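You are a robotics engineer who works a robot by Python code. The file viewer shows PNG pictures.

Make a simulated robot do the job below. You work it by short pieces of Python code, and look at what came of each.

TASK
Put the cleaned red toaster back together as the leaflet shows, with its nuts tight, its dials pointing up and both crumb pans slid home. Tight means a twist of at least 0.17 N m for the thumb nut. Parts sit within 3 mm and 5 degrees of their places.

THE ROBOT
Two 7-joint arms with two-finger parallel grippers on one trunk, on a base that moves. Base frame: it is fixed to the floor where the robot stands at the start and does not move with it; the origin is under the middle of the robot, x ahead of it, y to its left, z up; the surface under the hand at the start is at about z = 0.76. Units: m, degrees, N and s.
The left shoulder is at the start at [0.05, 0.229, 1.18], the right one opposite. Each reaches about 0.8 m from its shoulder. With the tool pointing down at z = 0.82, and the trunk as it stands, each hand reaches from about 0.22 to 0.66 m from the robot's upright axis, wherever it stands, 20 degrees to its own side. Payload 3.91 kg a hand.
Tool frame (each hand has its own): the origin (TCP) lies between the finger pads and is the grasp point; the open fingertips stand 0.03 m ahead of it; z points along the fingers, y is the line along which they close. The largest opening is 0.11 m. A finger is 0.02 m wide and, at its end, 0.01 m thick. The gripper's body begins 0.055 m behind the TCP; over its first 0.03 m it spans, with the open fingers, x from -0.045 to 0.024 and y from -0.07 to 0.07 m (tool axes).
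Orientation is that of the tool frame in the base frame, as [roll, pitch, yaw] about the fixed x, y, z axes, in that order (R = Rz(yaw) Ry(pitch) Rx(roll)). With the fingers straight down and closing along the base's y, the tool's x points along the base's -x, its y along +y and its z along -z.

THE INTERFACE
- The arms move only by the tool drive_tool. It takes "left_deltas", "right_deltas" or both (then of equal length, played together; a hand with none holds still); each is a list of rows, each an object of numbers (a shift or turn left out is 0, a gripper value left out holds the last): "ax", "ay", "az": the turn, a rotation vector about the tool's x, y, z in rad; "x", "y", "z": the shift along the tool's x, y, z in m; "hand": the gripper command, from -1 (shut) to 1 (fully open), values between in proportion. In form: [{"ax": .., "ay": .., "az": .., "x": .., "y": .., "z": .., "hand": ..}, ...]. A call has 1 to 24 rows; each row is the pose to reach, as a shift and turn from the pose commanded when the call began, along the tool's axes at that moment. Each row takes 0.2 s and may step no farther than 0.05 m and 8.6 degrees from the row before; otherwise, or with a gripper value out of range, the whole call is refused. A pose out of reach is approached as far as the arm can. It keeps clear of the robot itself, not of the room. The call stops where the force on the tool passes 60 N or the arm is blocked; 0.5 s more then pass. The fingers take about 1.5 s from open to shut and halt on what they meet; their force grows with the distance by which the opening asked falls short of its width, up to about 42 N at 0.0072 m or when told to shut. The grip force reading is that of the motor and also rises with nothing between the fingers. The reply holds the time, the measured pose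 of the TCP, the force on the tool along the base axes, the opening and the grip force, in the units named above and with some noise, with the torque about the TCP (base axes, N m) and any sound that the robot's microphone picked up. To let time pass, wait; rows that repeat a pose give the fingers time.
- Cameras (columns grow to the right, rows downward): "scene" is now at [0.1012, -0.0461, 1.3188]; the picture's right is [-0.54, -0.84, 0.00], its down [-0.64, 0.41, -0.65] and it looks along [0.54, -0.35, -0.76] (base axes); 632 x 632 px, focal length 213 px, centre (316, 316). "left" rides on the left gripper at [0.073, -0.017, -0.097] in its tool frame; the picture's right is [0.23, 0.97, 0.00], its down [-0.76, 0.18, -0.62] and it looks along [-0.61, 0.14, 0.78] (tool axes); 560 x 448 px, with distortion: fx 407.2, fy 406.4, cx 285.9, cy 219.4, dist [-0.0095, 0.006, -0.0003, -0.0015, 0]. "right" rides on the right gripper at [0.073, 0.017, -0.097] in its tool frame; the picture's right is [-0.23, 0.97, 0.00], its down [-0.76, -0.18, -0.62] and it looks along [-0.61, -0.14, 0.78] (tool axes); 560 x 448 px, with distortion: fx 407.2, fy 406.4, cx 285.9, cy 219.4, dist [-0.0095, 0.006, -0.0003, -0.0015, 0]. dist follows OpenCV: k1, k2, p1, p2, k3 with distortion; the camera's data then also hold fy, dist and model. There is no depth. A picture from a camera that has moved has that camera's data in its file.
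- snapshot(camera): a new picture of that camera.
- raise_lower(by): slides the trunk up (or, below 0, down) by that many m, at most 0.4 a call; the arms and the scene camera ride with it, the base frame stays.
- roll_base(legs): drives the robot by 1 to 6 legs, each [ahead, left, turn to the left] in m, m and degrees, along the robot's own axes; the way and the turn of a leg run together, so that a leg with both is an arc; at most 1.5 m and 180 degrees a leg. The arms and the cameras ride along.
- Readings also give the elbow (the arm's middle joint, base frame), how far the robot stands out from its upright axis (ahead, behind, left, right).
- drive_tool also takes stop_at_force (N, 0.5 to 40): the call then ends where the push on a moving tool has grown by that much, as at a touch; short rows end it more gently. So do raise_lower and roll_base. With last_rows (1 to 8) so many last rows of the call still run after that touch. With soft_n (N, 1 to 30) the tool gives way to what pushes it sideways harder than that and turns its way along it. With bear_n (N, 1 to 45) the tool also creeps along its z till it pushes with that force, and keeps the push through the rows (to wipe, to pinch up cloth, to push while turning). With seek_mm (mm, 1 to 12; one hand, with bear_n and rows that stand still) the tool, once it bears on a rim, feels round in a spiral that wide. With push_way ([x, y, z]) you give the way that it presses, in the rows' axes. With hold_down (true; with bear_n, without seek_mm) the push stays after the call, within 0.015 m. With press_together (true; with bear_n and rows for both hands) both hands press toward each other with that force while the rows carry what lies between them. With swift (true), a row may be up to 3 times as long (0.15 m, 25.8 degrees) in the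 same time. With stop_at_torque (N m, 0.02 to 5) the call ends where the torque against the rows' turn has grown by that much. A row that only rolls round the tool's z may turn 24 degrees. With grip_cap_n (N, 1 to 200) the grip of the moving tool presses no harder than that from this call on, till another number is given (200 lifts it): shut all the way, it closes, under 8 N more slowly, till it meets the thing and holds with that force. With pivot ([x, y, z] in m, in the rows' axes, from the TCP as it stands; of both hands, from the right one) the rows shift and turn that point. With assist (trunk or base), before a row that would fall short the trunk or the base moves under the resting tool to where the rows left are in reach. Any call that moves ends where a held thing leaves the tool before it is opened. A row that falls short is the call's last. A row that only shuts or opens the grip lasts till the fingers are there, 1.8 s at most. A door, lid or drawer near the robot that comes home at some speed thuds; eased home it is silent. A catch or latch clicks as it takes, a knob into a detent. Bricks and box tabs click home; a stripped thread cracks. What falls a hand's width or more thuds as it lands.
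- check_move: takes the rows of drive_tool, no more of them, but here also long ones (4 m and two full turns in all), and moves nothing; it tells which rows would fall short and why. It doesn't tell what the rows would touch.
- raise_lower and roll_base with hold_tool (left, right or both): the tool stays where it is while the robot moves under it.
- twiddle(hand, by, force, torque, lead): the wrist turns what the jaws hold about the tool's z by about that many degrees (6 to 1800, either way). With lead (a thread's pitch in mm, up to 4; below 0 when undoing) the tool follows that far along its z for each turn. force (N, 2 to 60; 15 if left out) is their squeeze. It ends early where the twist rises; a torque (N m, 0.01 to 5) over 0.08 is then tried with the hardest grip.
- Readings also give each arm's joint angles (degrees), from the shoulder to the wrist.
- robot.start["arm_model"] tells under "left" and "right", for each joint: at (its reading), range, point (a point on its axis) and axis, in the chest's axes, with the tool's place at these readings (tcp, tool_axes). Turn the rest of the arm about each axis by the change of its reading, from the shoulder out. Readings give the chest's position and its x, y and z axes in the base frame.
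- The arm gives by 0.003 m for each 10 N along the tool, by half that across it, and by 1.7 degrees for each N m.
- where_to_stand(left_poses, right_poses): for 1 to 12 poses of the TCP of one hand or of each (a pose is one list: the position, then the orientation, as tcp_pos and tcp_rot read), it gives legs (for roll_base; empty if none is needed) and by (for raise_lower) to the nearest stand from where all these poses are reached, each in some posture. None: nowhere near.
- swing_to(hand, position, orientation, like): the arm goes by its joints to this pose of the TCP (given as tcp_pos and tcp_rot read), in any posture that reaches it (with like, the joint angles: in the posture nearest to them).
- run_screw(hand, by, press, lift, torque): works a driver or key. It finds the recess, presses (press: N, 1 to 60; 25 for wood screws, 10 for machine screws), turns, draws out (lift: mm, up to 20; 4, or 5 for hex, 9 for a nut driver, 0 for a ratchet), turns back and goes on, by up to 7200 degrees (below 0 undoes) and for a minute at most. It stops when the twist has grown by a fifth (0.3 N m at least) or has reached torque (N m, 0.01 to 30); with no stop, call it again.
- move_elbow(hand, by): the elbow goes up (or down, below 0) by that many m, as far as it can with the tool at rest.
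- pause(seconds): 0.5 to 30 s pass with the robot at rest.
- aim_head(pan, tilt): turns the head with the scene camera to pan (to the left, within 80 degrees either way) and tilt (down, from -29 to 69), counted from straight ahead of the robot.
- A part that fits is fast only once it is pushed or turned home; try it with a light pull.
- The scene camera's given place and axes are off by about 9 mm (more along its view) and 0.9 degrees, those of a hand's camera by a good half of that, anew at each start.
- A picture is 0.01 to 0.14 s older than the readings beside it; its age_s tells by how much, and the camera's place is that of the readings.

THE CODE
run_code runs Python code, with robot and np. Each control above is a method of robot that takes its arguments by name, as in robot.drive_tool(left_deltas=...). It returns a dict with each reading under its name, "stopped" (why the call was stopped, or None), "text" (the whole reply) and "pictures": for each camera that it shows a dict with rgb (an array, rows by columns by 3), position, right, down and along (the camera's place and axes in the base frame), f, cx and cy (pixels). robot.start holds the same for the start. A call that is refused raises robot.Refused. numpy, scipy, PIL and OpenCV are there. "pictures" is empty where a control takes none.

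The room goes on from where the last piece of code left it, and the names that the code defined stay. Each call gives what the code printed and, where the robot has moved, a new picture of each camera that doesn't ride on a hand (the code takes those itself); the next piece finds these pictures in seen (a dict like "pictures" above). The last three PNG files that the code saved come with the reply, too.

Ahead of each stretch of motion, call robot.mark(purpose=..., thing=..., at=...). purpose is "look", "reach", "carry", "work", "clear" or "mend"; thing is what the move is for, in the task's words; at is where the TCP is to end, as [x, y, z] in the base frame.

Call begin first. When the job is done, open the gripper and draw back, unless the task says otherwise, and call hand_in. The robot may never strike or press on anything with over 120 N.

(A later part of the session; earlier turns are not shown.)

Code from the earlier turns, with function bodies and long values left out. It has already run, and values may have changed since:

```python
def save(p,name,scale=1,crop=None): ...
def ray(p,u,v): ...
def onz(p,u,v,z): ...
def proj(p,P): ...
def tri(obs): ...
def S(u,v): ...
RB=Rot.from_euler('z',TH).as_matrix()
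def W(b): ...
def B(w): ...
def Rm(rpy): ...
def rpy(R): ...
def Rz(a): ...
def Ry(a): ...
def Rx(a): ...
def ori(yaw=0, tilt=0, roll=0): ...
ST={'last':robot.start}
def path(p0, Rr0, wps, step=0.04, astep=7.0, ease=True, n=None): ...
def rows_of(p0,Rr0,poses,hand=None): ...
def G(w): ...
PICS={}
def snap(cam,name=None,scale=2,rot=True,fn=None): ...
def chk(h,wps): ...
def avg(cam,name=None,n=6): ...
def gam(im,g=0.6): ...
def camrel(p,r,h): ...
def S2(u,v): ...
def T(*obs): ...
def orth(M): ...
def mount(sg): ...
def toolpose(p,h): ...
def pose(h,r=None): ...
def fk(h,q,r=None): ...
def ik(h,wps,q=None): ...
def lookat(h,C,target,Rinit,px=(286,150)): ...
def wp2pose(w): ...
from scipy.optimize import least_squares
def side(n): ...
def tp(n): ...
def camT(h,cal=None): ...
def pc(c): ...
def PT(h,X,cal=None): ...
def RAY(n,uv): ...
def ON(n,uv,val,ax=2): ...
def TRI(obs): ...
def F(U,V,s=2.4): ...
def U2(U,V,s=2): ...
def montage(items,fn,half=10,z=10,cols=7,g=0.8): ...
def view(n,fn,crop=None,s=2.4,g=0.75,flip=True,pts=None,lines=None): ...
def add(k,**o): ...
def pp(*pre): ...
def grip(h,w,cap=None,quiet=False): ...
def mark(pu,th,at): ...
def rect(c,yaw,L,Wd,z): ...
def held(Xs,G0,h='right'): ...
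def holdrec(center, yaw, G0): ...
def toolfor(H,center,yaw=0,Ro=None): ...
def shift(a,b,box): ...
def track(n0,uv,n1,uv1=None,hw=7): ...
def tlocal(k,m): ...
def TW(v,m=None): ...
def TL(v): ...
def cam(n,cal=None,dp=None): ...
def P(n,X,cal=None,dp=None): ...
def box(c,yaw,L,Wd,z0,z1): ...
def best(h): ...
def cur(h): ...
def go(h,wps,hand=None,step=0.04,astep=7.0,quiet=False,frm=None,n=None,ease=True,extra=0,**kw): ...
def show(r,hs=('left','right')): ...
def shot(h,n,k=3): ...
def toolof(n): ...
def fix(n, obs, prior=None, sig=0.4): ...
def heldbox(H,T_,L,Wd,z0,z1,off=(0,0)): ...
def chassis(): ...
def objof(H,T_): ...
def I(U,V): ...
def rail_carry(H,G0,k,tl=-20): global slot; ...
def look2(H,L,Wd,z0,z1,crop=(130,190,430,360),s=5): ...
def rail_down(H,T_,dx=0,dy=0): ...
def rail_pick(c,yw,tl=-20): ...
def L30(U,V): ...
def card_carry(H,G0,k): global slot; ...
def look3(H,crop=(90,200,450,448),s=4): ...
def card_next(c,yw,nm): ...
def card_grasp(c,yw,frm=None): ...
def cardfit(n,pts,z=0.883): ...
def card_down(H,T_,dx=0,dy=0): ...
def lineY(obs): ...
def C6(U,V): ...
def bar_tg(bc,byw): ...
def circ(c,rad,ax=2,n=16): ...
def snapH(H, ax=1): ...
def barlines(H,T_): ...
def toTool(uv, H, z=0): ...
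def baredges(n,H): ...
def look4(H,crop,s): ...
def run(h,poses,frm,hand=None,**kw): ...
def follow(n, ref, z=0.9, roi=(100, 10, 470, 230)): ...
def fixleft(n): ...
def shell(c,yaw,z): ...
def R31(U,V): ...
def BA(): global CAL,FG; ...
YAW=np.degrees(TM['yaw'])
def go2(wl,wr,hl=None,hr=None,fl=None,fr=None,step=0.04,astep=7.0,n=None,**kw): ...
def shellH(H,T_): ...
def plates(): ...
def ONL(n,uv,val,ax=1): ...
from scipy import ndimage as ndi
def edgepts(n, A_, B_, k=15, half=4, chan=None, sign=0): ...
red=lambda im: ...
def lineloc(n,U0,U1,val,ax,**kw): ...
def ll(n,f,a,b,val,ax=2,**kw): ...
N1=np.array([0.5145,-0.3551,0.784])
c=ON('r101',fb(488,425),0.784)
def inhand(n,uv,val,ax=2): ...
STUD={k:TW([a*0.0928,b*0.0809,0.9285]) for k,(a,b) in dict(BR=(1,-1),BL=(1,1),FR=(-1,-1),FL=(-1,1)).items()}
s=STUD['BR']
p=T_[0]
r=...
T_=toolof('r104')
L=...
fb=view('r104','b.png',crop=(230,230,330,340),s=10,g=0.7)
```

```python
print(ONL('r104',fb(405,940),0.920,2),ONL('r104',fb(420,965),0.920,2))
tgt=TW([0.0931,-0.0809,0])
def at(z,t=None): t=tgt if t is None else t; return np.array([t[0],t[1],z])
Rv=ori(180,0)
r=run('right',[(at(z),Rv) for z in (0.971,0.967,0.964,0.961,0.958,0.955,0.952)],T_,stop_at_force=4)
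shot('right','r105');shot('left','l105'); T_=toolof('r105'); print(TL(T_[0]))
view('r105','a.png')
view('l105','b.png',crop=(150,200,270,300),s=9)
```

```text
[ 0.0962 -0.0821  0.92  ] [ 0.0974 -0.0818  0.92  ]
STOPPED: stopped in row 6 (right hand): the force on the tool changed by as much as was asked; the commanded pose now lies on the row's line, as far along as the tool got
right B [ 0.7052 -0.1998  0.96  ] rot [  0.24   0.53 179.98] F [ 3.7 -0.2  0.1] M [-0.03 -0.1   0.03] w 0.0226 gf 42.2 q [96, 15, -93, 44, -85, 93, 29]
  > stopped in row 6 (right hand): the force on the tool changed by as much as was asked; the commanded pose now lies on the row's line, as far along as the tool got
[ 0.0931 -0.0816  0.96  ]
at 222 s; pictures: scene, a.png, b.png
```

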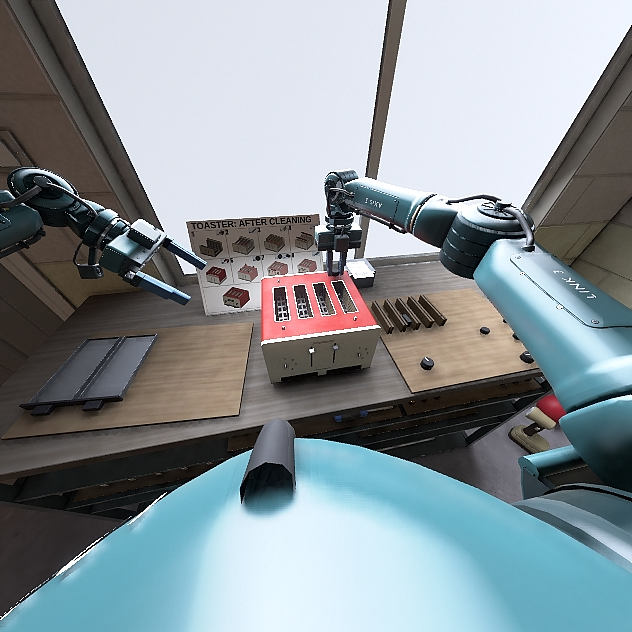

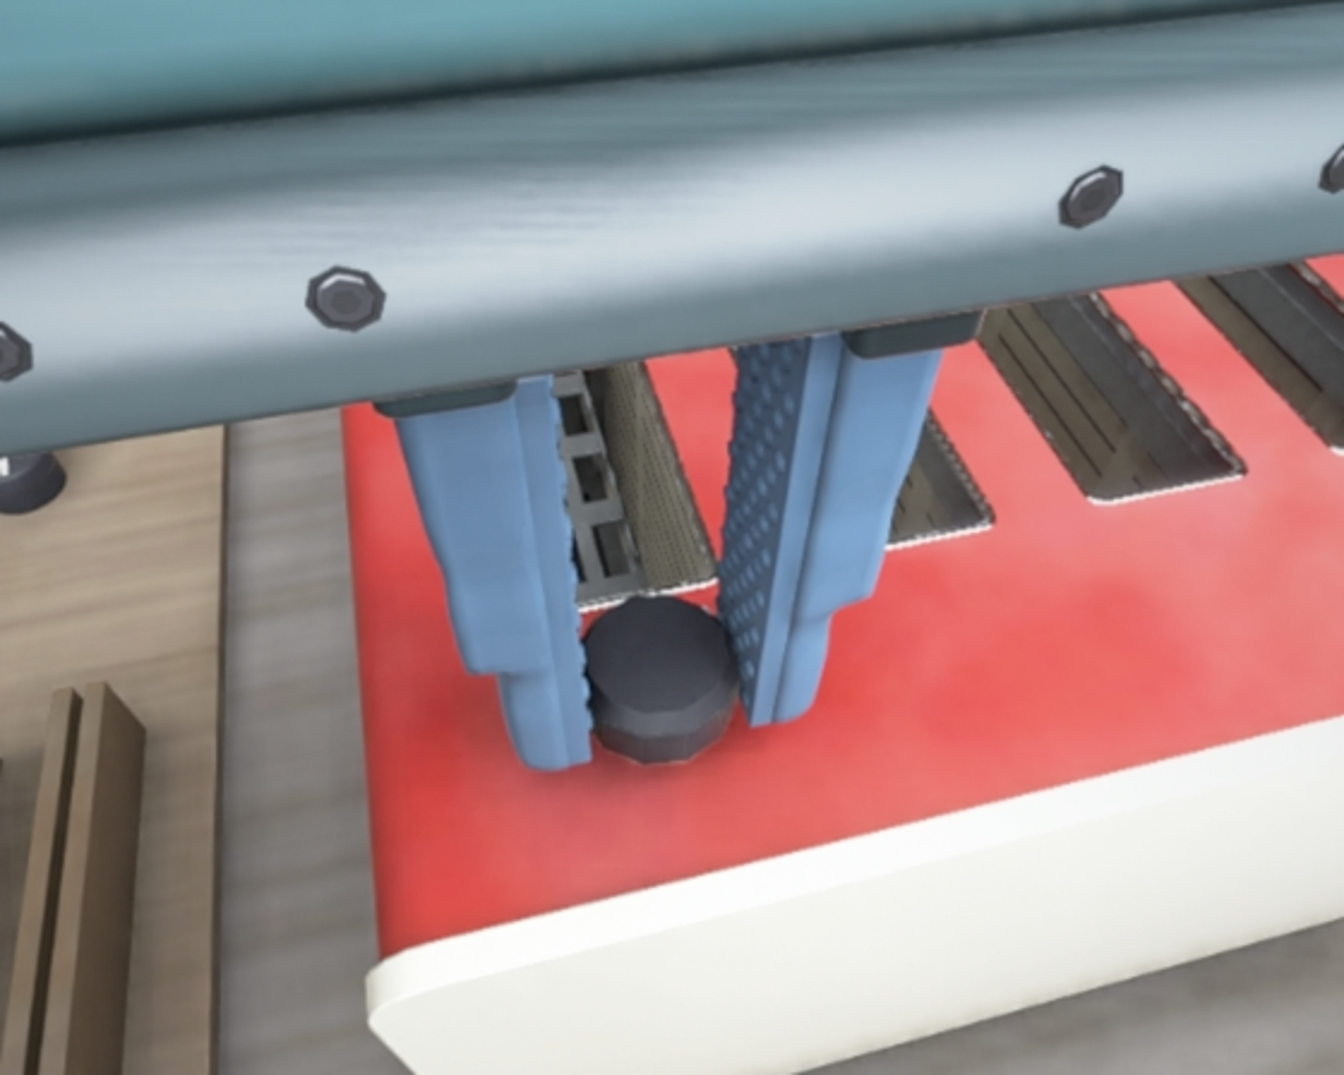

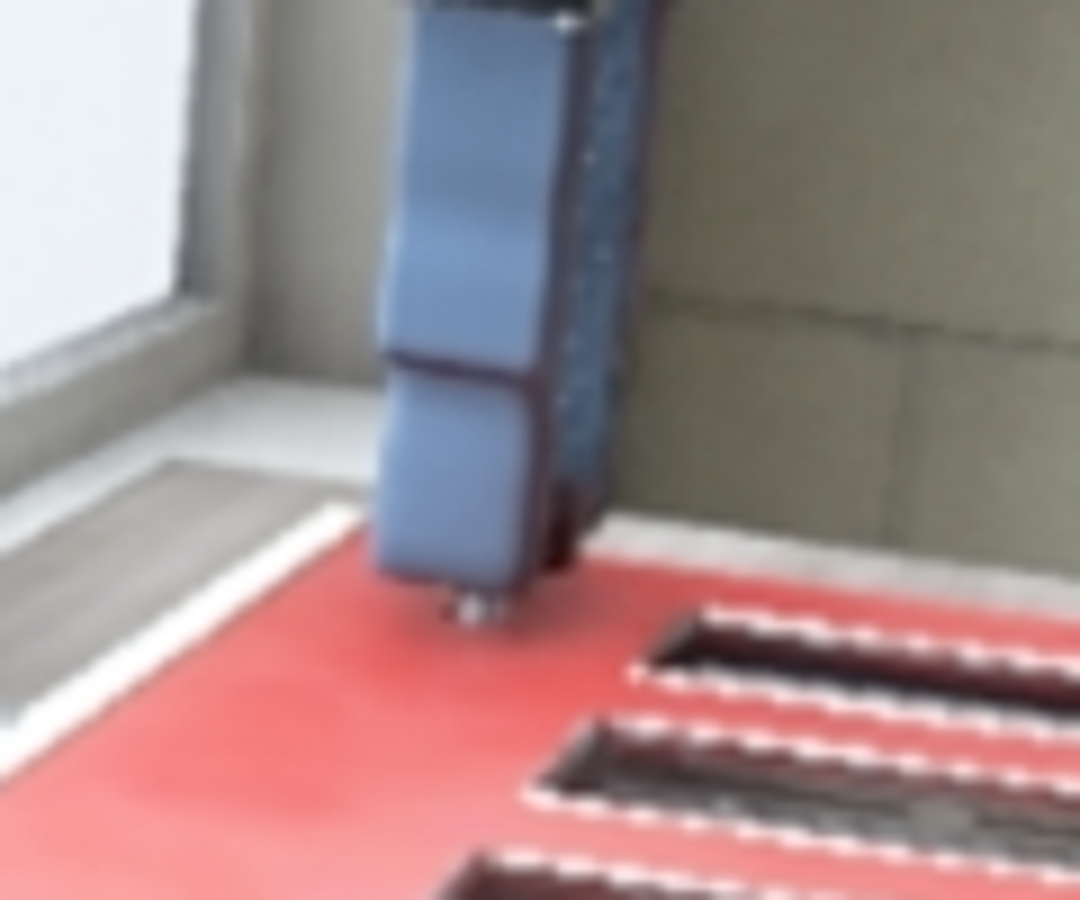

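```python
mark('work','thumb nut',at(0.956))
r=robot.twiddle(hand='right',by=720,force=15,torque=0.22,lead=0.8); ST['last']=r; show(r,('right',))
shot('right','r106');shot('left','l106'); T_=toolof('r106'); print(TL(T_[0]))
view('r106','a.png')
view('l106','b.png',crop=(150,200,270,300),s=9)
```

```text
right B [ 0.7058 -0.1995  0.9579] rot [  -0.89    0.21 -179.9 ] F [ 0.8 -1.1  0.3] M [ 0.04 -0.    0.01] w 0.0367 gf 0.1 q [94, 15, -88, 43, -89, 94, 28]
  > fingers rolled: 720.0
  > strokes: 6
[ 0.0937 -0.0813  0.9579]
at 269 s; pictures: scene, a.png, b.png
```

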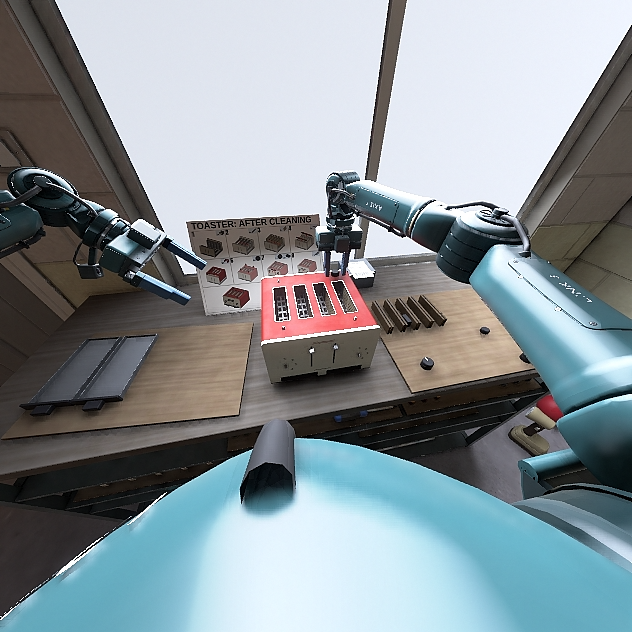

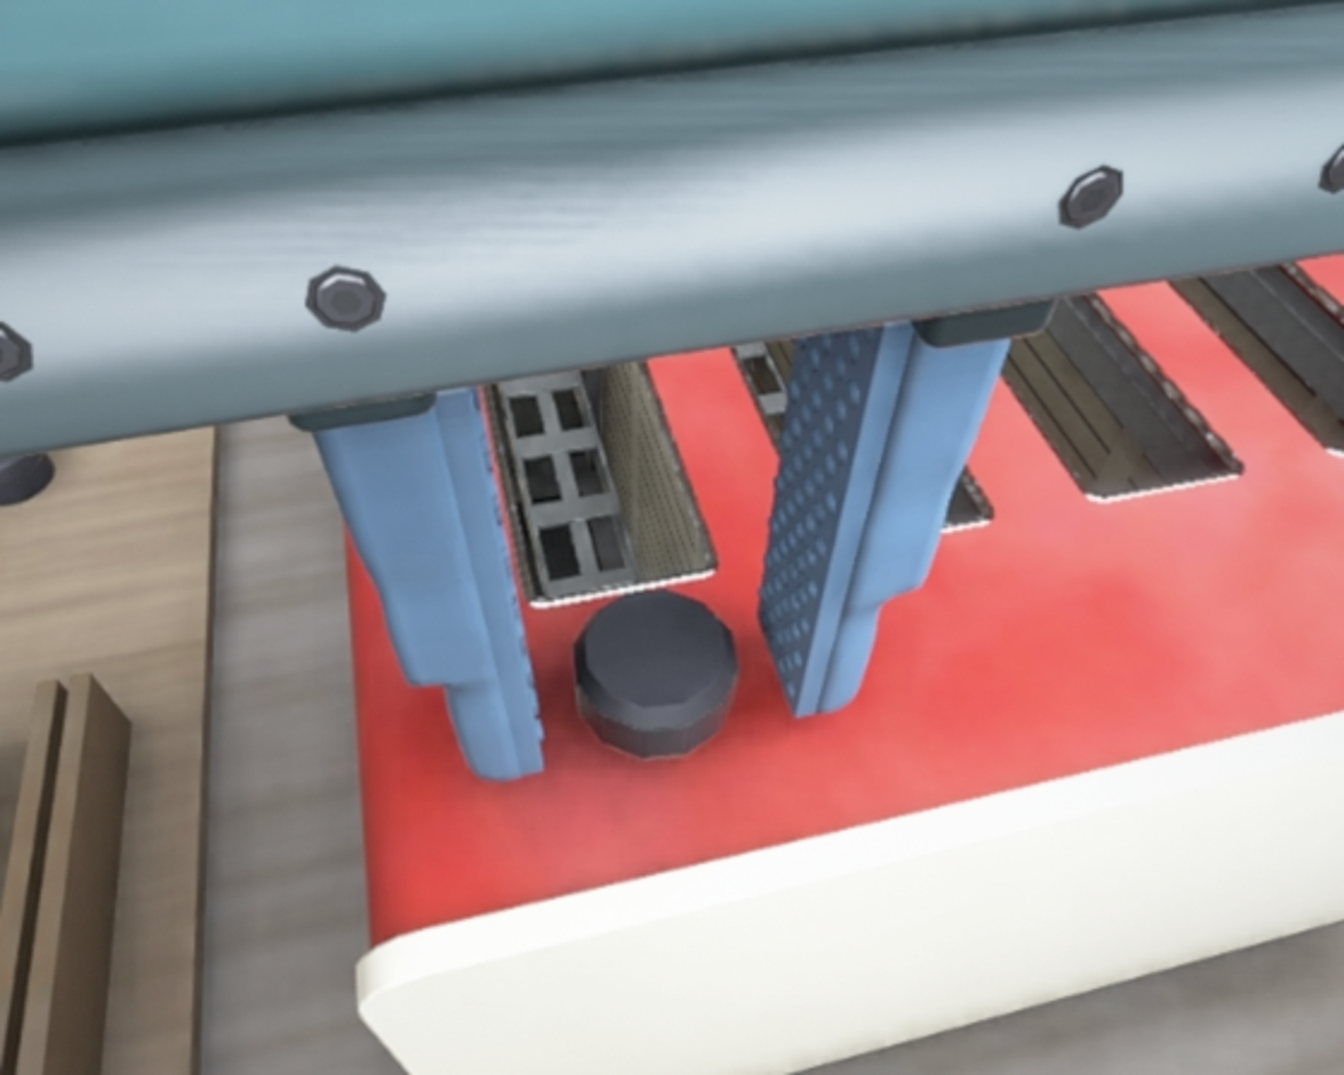

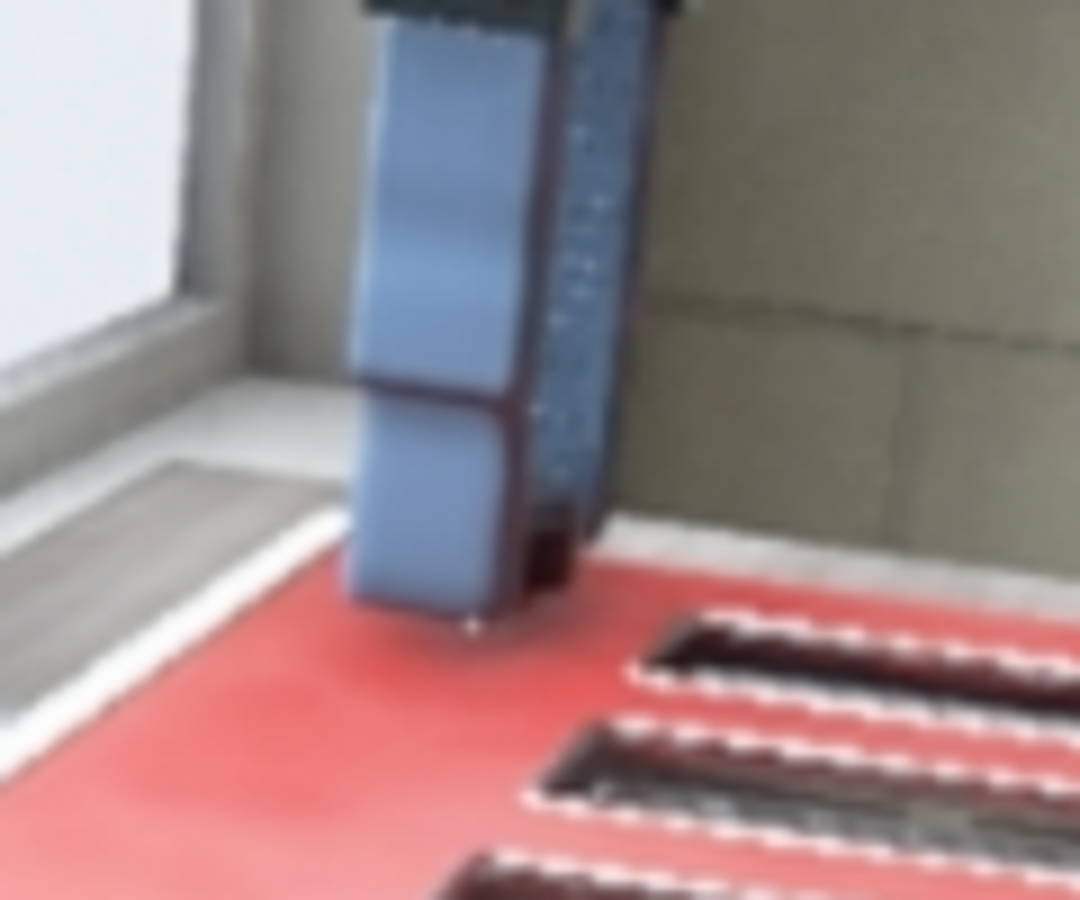

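```python
r=robot.twiddle(hand='right',by=1440,force=15,torque=0.22,lead=0.8); ST['last']=r; show(r,('right',))
shot('right','r107');shot('left','l107'); T_=toolof('r107'); print(TL(T_[0]))
view('r107','a.png')
view('l107','b.png',crop=(150,200,270,300),s=9)
```

```text
STOPPED: the twist at the wrist rose to the torque asked for
right B [ 0.7042 -0.1992  0.954 ] rot [ -0.92  -0.64 141.87] F [-0.5 -0.4  0.2] M [ 0.04 -0.05 -0.02] w 0.0376 gf 0.1 q [93, 15, -86, 44, -90, 94, 67]
  > fingers rolled: 751.0
  > strokes: 7
  > stopped: the twist at the wrist rose to the torque asked for
[ 0.092 -0.081  0.954]
at 325 s; pictures: scene, a.png, b.png
```

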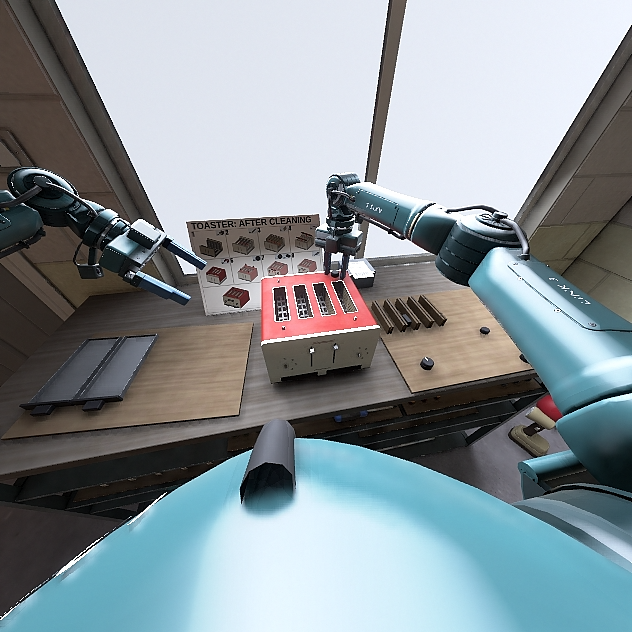

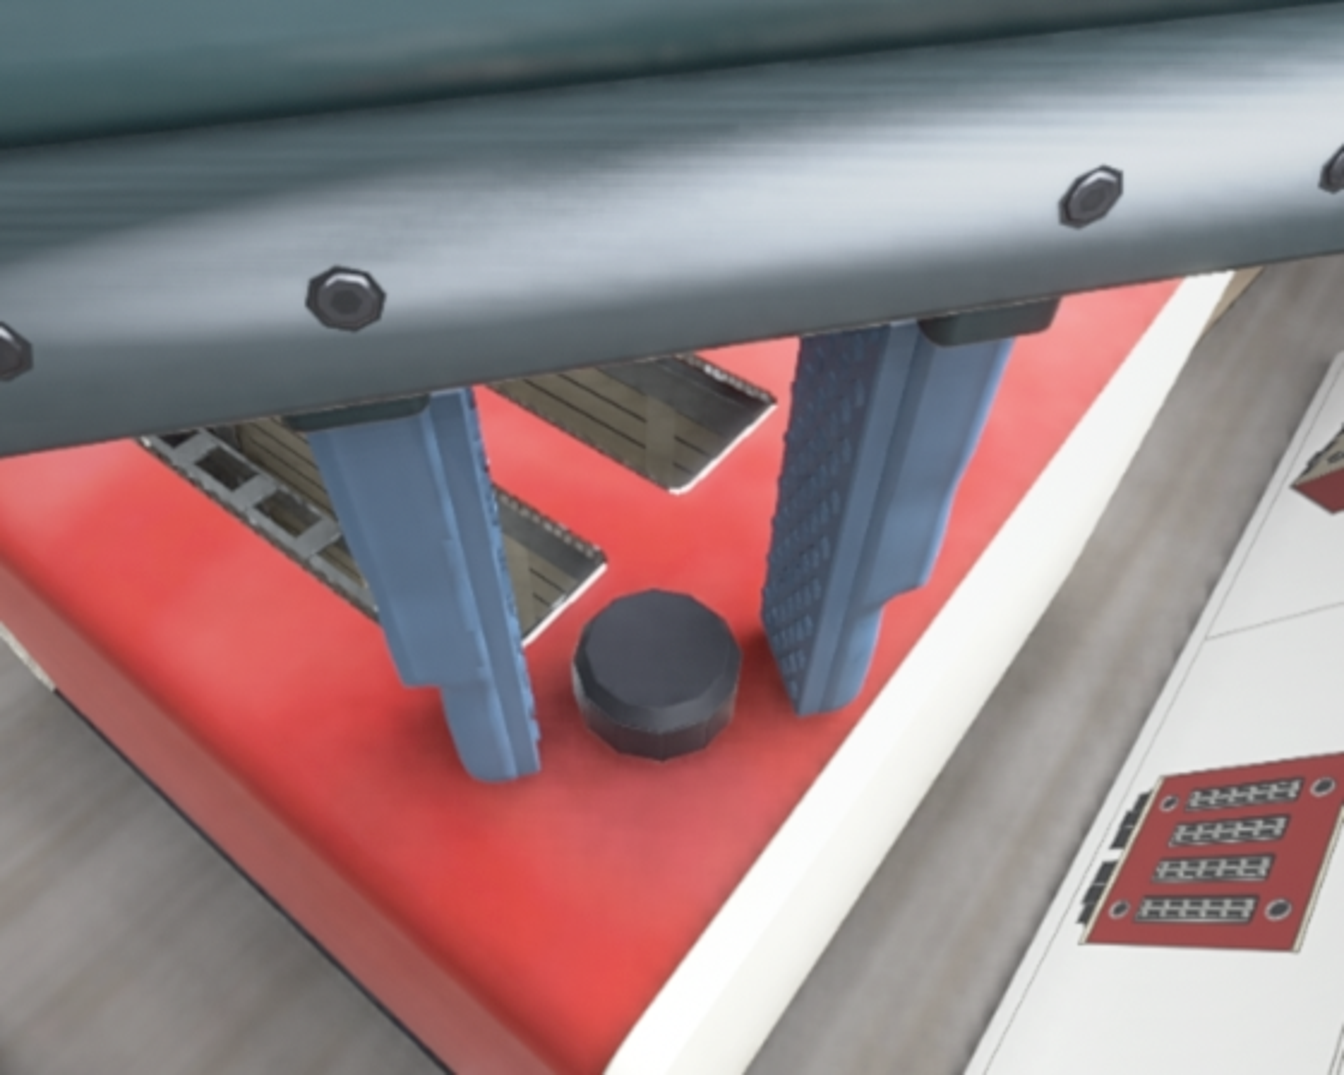

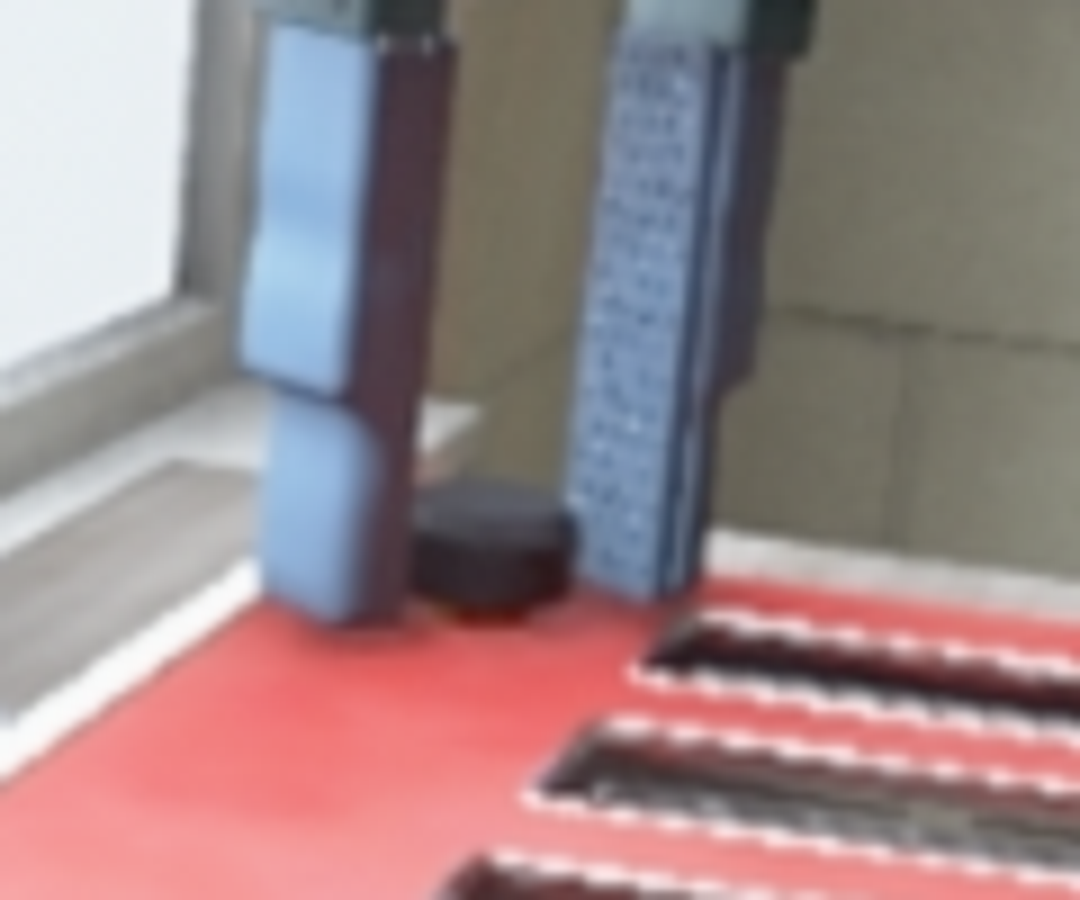

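```python
fb=view('l107','b.png',crop=(150,200,270,300),s=9)
print('nut top',ONL('l107',fb(495,503),-0.0809,1))
r0=robot.drive_tool(right_deltas=[dict(hand=-1)]); ST['last']=r0; show(r0,('right',))
r=robot.drive_tool(right_deltas=[dict(az=np.radians(a)) for a in (1.5,3,4.5,6,6,6,6)],stop_at_torque=0.3); ST['last']=r; show(r,('right',))
print(r['text'])
```

```text
nut top [ 0.0921 -0.0809  0.9369]
right B [ 0.7042 -0.1992  0.954 ] rot [ -0.92  -0.65 141.87] F [ 0.  -0.5  0.5] M [ 0.03 -0.07 -0.03] w 0.0238 gf 42.4 q [93, 15, -86, 44, -90, 94, 67]
STOPPED: stopped in row 3 (right hand): the torque grew by the amount asked; the commanded pose is now the measured one
right B [ 0.7046 -0.1995  0.9543] rot [ -0.81  -0.62 141.03] F [ 0.6  0.9 -0.3] M [-0.03 -0.01 -0.15] w 0.0238 gf 41.9 q [93, 15, -86, 43, -90, 94, 68]
  > stopped in row 3 (right hand): the torque grew by the amount asked; the commanded pose is now the measured one
clock: 326.3
left_tcp_pos: [0.6041, -0.0919, 1.0306]
left_tcp_rot: [176.8, 43.4, 62.0]
left_force: [-0.4, 0.1, 0.8]
left_moment: [-0.02, 0.04, 0.0]
left_grip_width: 0.1103
left_finger_force: 0.0
left_joint angles: [93.5, 50.9, -83.1, 83.2, -51.8, 76.7, 116.7]
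left_elbow: [0.4709, 0.2609, 1.118]
right_tcp_pos: [0.5756, -0.4515, 0.9535]
right_tcp_rot: [-179.2, 0.6, -61.3]
right_force: [0.9, 0.6, -0.3]
right_moment: [-0.03, 0.0, -0.15]
right_grip_width: 0.0238
right_finger_force: 41.9
right_joint angles: [92.8, 14.9, -86.3, 43.3, -90.5, 94.5, 67.6]
right_elbow: [0.2779, -0.4684, 1.1208]
right joints allow a turn about the tool's z of: [100.0, -240.0]
trunk travel left (down, up): [-0.322, 0.181]
robot x, y, heading: [0.0527, -0.069, -22.0]
stands out: [0.696, 0.295, 0.521, 0.352]
chest position: [0.0561, -0.0673, 1.1017]
chest axes: [[0.9264, -0.3766, -0.0001], [0.3766, 0.9264, 0.0], [0.0001, 0.0, 1.0]]
head pan, tilt: [-9.9, 42.1]
stopped in row 3 (right hand): the torque grew by the amount asked; the commanded pose is now the measured one
at 326 s; pictures: scene, b.png
```

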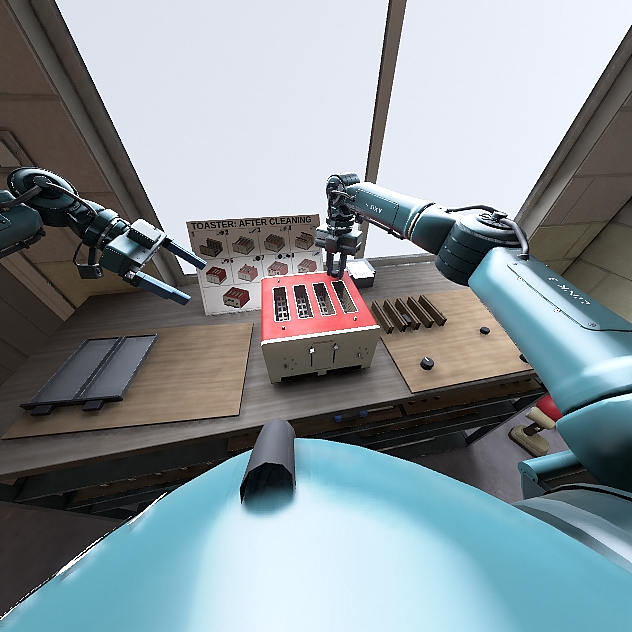

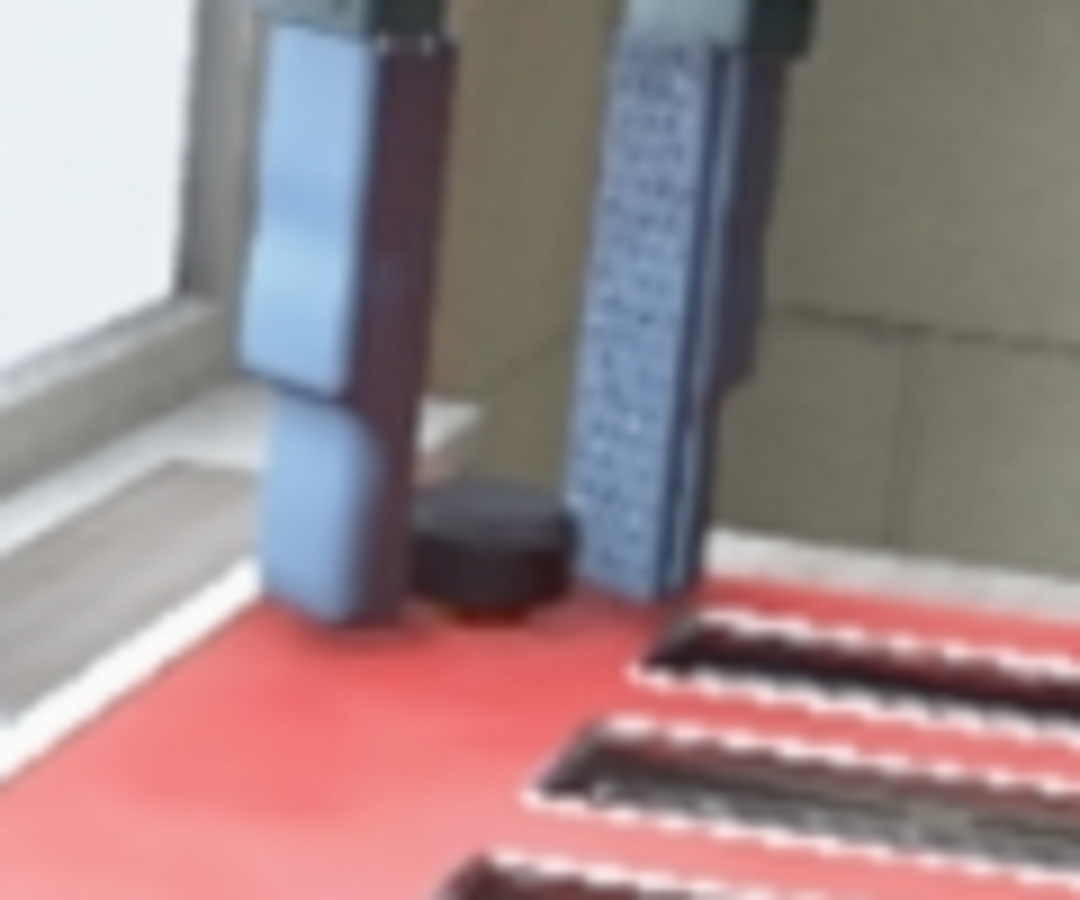

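```python
N2=np.array([0.5474,-0.6488,0.784])
print(ik('right',[(N2+[0,0,0.2],ori(150,0)),(N2+[0,0,0.02],ori(150,0))]))
mark('clear','thumb nut',at(1.0))
grip('right',0.04,quiet=True)
p,R=cur('right')
mark('reach','thumb nut',N2+[0,0,0.02])
r=go('right',[(p+[0,0,0.03],R),(p+[-0.03,-0.08,0.05],R),(N2+[0.02,0.08,0.17],ori(150,0)),(N2+[0,0,0.085],ori(150,0))],hand=G(0.04))
shot('right','r108'); shot('left','l108')
view('r108','a.png',lines=[circ(N2,0.0105),circ(N2-[0,0,0.009],0.0125)])
view('l108','b.png',crop=(150,200,270,300),s=9)
```

```text
[ 75.  65. -89.  47. -86.  76.  12.]
right B [ 0.5476 -0.6478  0.8678] rot [ -0.29  -0.07 149.87] F [-0.4  0.5  0.7] M [ 0.03 -0.01 -0.01] w 0.0405 gf 0.0 q [81, 67, -85, 51, -90, 85, 14]
at 331 s; pictures: scene, a.png, b.png
```

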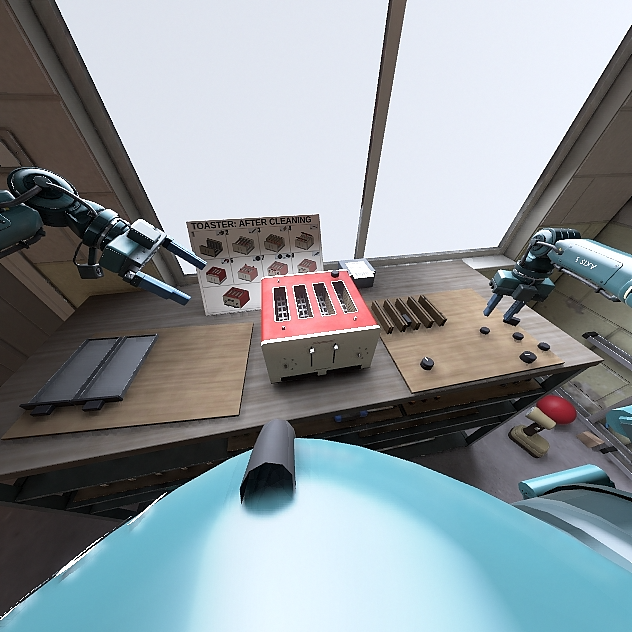

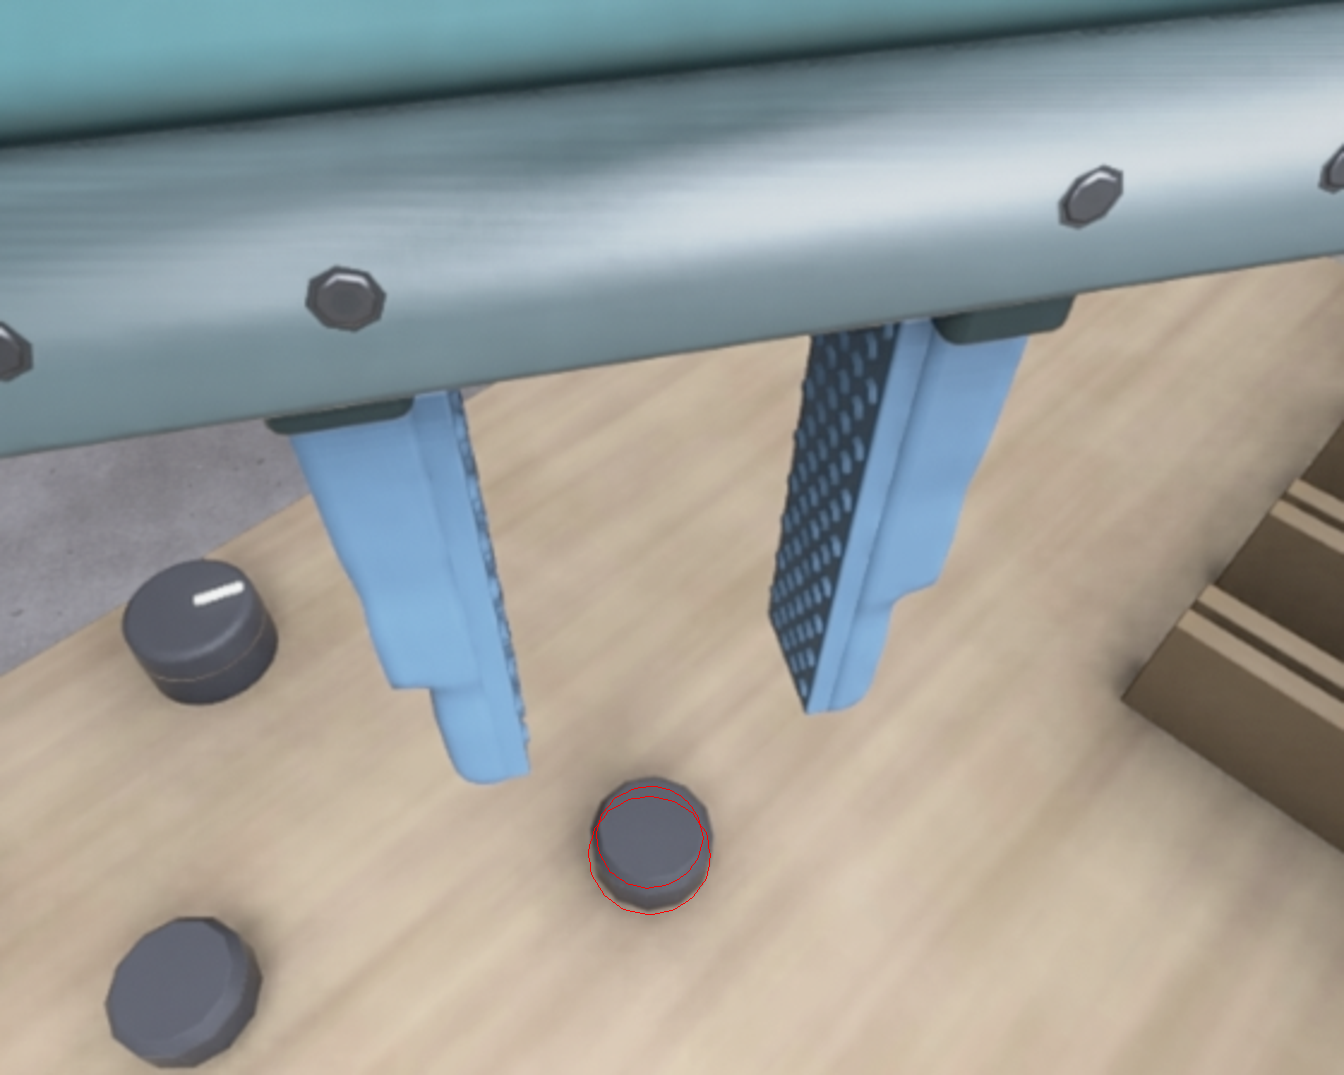

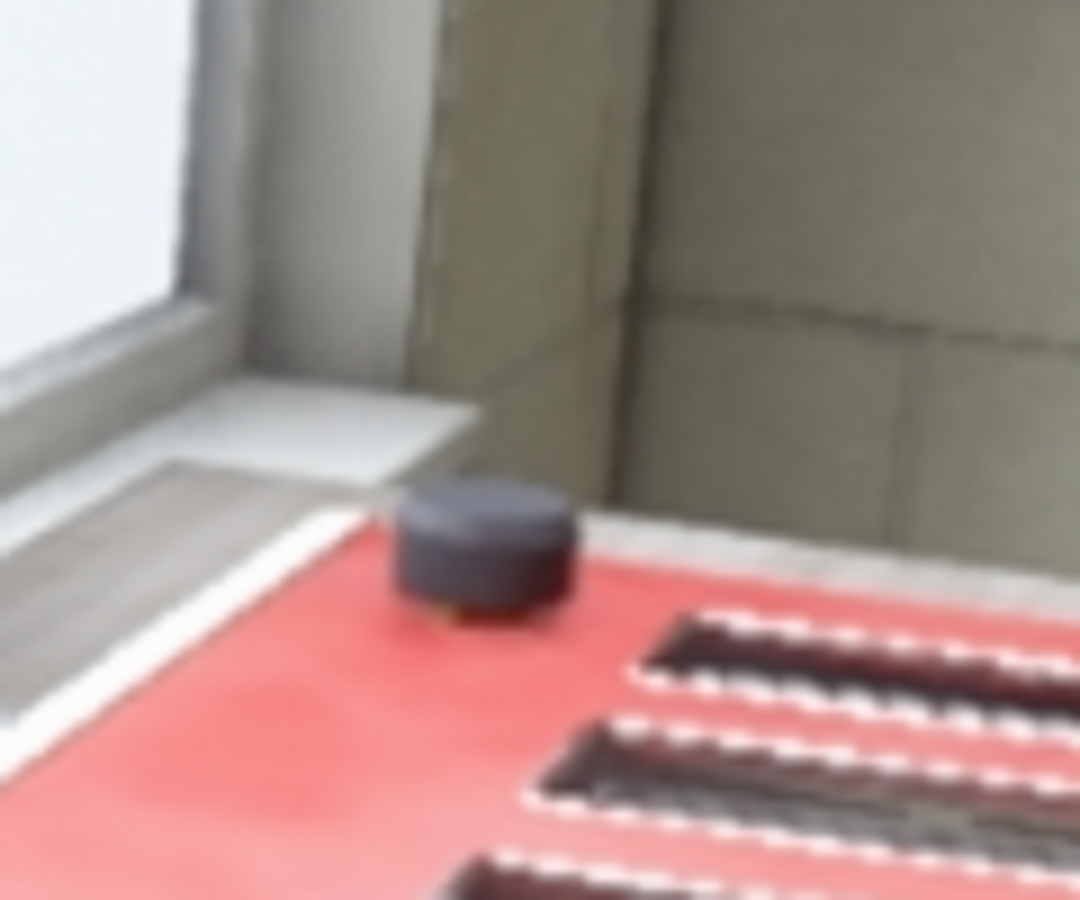

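```python
from scipy.spatial import ConvexHull
def sil(n,uv0,rad=45,thr=None):
    im=PICS[n]['rgb'].astype(float); g=im[...,0]+im[...,1]*0.5
    pts=[]; s=np.arange(4,rad,0.1)
    for a in np.radians(np.arange(0,360,6)):
        pr=ndi.map_coordinates(g,[uv0[1]+np.sin(a)*s-.5,uv0[0]+np.cos(a)*s-.5],order=1,mode='nearest')
        d=np.gradient(ndi.gaussian_filter1d(pr,6)); i=np.argmax(d); pts.append(uv0+s[i]*np.array([np.cos(a),np.sin(a)]))
    return np.array(pts)
def hulld(pts,H):
    eq=ConvexHull(H).equations; return (pts@eq[:,:2].T+eq[:,2]).max(1)
def rings(c,prof):
    a=np.radians(np.arange(0,360,10)); return np.concatenate([np.c_[c[0]+r*np.cos(a),c[1]+r*np.sin(a),np.full(len(a),c[2]-dz)] for dz,r in prof])
NUT=[(0,0.0103),(0.002,0.0122),(0.0095,0.0122)]
def fitround(n,c,prof=NUT,freez=False):
    c=np.array(c,float)
    H=P(n,rings(c,prof)); pts=sil(n,H.mean(0),rad=np.abs(H-H.mean(0)).max()+9)
    so=least_squares(lambda e:hulld(pts,P(n,rings(c+[e[0],e[1],e[2] if freez else 0],prof))),np.zeros(3),loss='cauchy',f_scale=0.5,x_scale=0.001)
    return c+[so.x[0],so.x[1],so.x[2] if freez else 0],np.round(np.median(np.abs(so.fun)),2)
print(fitround('r101',N1),fitround('r102',N1),fitround('r102',N1,freez=True))
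c,_=fitround('r108',N2); print(c,_, fitround('r108',N2,freez=True))
print(fitround('r108',[0.5099,-0.7303,0.784]))
T_=toolof('r108'); Rg=ori(150,0)
r=run('right',[(np.array([c[0],c[1],z]),Rg) for z in (0.85,0.825,0.81,0.8045)],T_)
shot('right','r109'); T_=toolof('r109'); c2,_=fitround('r109',c); print(c2,_,(RB.T@T_[1]).T@(c2-T_[0]))
view('r109','b.png',crop=(190,220,370,380),s=6,g=0.6,lines=[circ(c2-[0,0,dz],r_) for dz,r_ in NUT])
```

```text
(array([ 0.5135, -0.3546,  0.784 ]), np.float64(0.28)) (array([ 0.5138, -0.3543,  0.784 ]), np.float64(0.73)) (array([ 0.5135, -0.3542,  0.7833]), np.float64(0.71))
[ 0.547  -0.6478  0.784 ] 0.27 (array([ 0.5474, -0.6482,  0.7855]), np.float64(0.22))
(array([ 0.5093, -0.7298,  0.784 ]), np.float64(0.41))
right B [ 0.5456 -0.6494  0.8064] rot [  0.16   0.08 149.88] F [ 0.   0.2 -0.1] M [-0.02  0.04  0.02] w 0.0405 gf 0.0 q [76, 65, -90, 48, -86, 76, 12]
[ 0.5463 -0.6483  0.784 ] 0.45 [ 0.     -0.0014  0.0224]
at 332 s; pictures: scene, b.png
```

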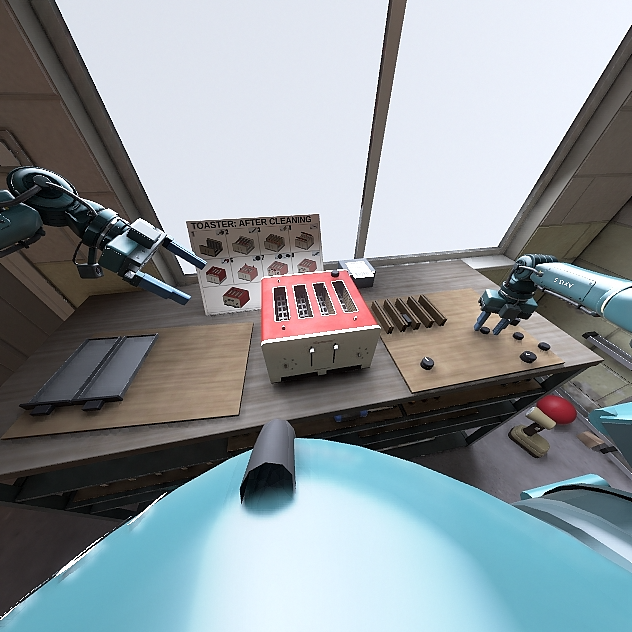

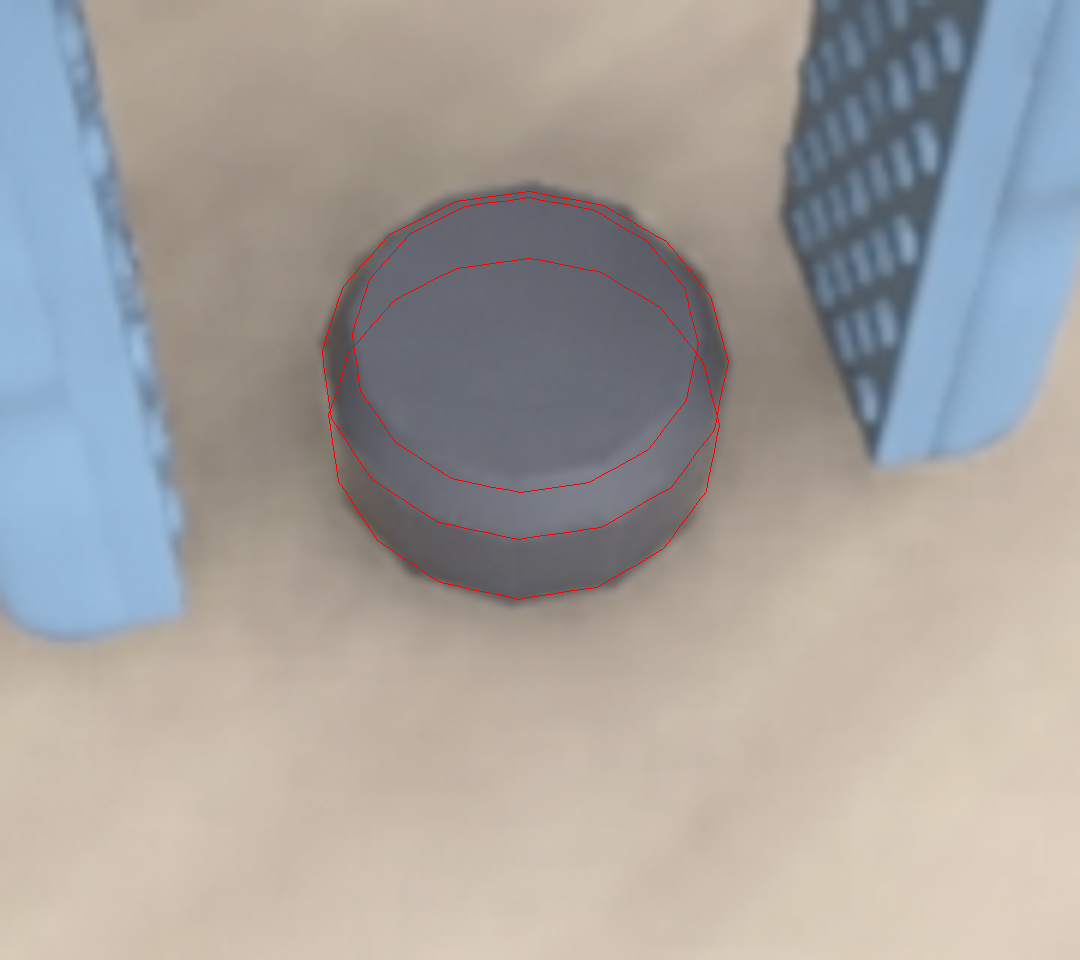

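```python
r=robot.drive_tool(right_deltas=[dict(z=0.0015,y=-0.001,hand=G(0.03)),dict(z=0.0015,y=-0.001,hand=-1)]); ST['last']=r; show(r,('right',))
assert 0.021<r['right_grip_width']<0.027
shot('right','r110'); T_=toolof('r110'); p=T_[0]
s=STUD['BL']; mark('carry','thumb nut',s+[0,0,0.032])
r=go('right',[(p+[0,0.005,0.06],Rg),(np.array([0.57,-0.50,0.99]),ori(160,0)),(np.array([0.62,-0.30,1.005]),ori(170,0))],frm=T_)
r=robot.roll_base(legs=[[0,0.11,0]],hold_tool='left'); ST['last']=r; show(r)
print(B(np.r_[r['robot x, y, heading'][:2],0]) if 'robot x, y, heading' in r else r.keys())
chk('right',[(s+[0,0,0.046],Rv)])
view('r110','b.png',crop=(190,220,370,380),s=6,g=0.6)
```

```text
right B [ 0.5471 -0.6486  0.8046] rot [  0.13   0.11 149.9 ] F [-0.1 -0.9  0.6] M [ 0.   -0.03 -0.03] w 0.0231 gf 41.7 q [76, 65, -90, 47, -86, 76, 12]
right B [ 0.6182 -0.2999  1.0054] rot [ -0.12  -0.2  170.15] F [0.6 0.6 1.1] M [ 0.01  0.02 -0.02] w 0.0227 gf 41.9 q [97, 42, -84, 77, -87, 102, 46]
left B [0.5943 0.1475 1.0307] rot [  3.26 -43.35 -95.61] F [-0.2 -0.4  0.2] M [-0.01 -0.01  0.03] w 0.1103 gf 0.0 q [94, 39, -84, 85, -56, 68, 128]
right B [ 0.6186 -0.1868  1.005 ] rot [ -0.07  -0.18 170.29] F [-0.9 -0.6 -0.2] M [ 0.01  0.02 -0.01] w 0.0227 gf 42.0 q [97, 42, -84, 78, -87, 102, 46]
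[0.0804 0.0718 0.    ]
every row is in reach
at 339 s; pictures: scene, b.png
```

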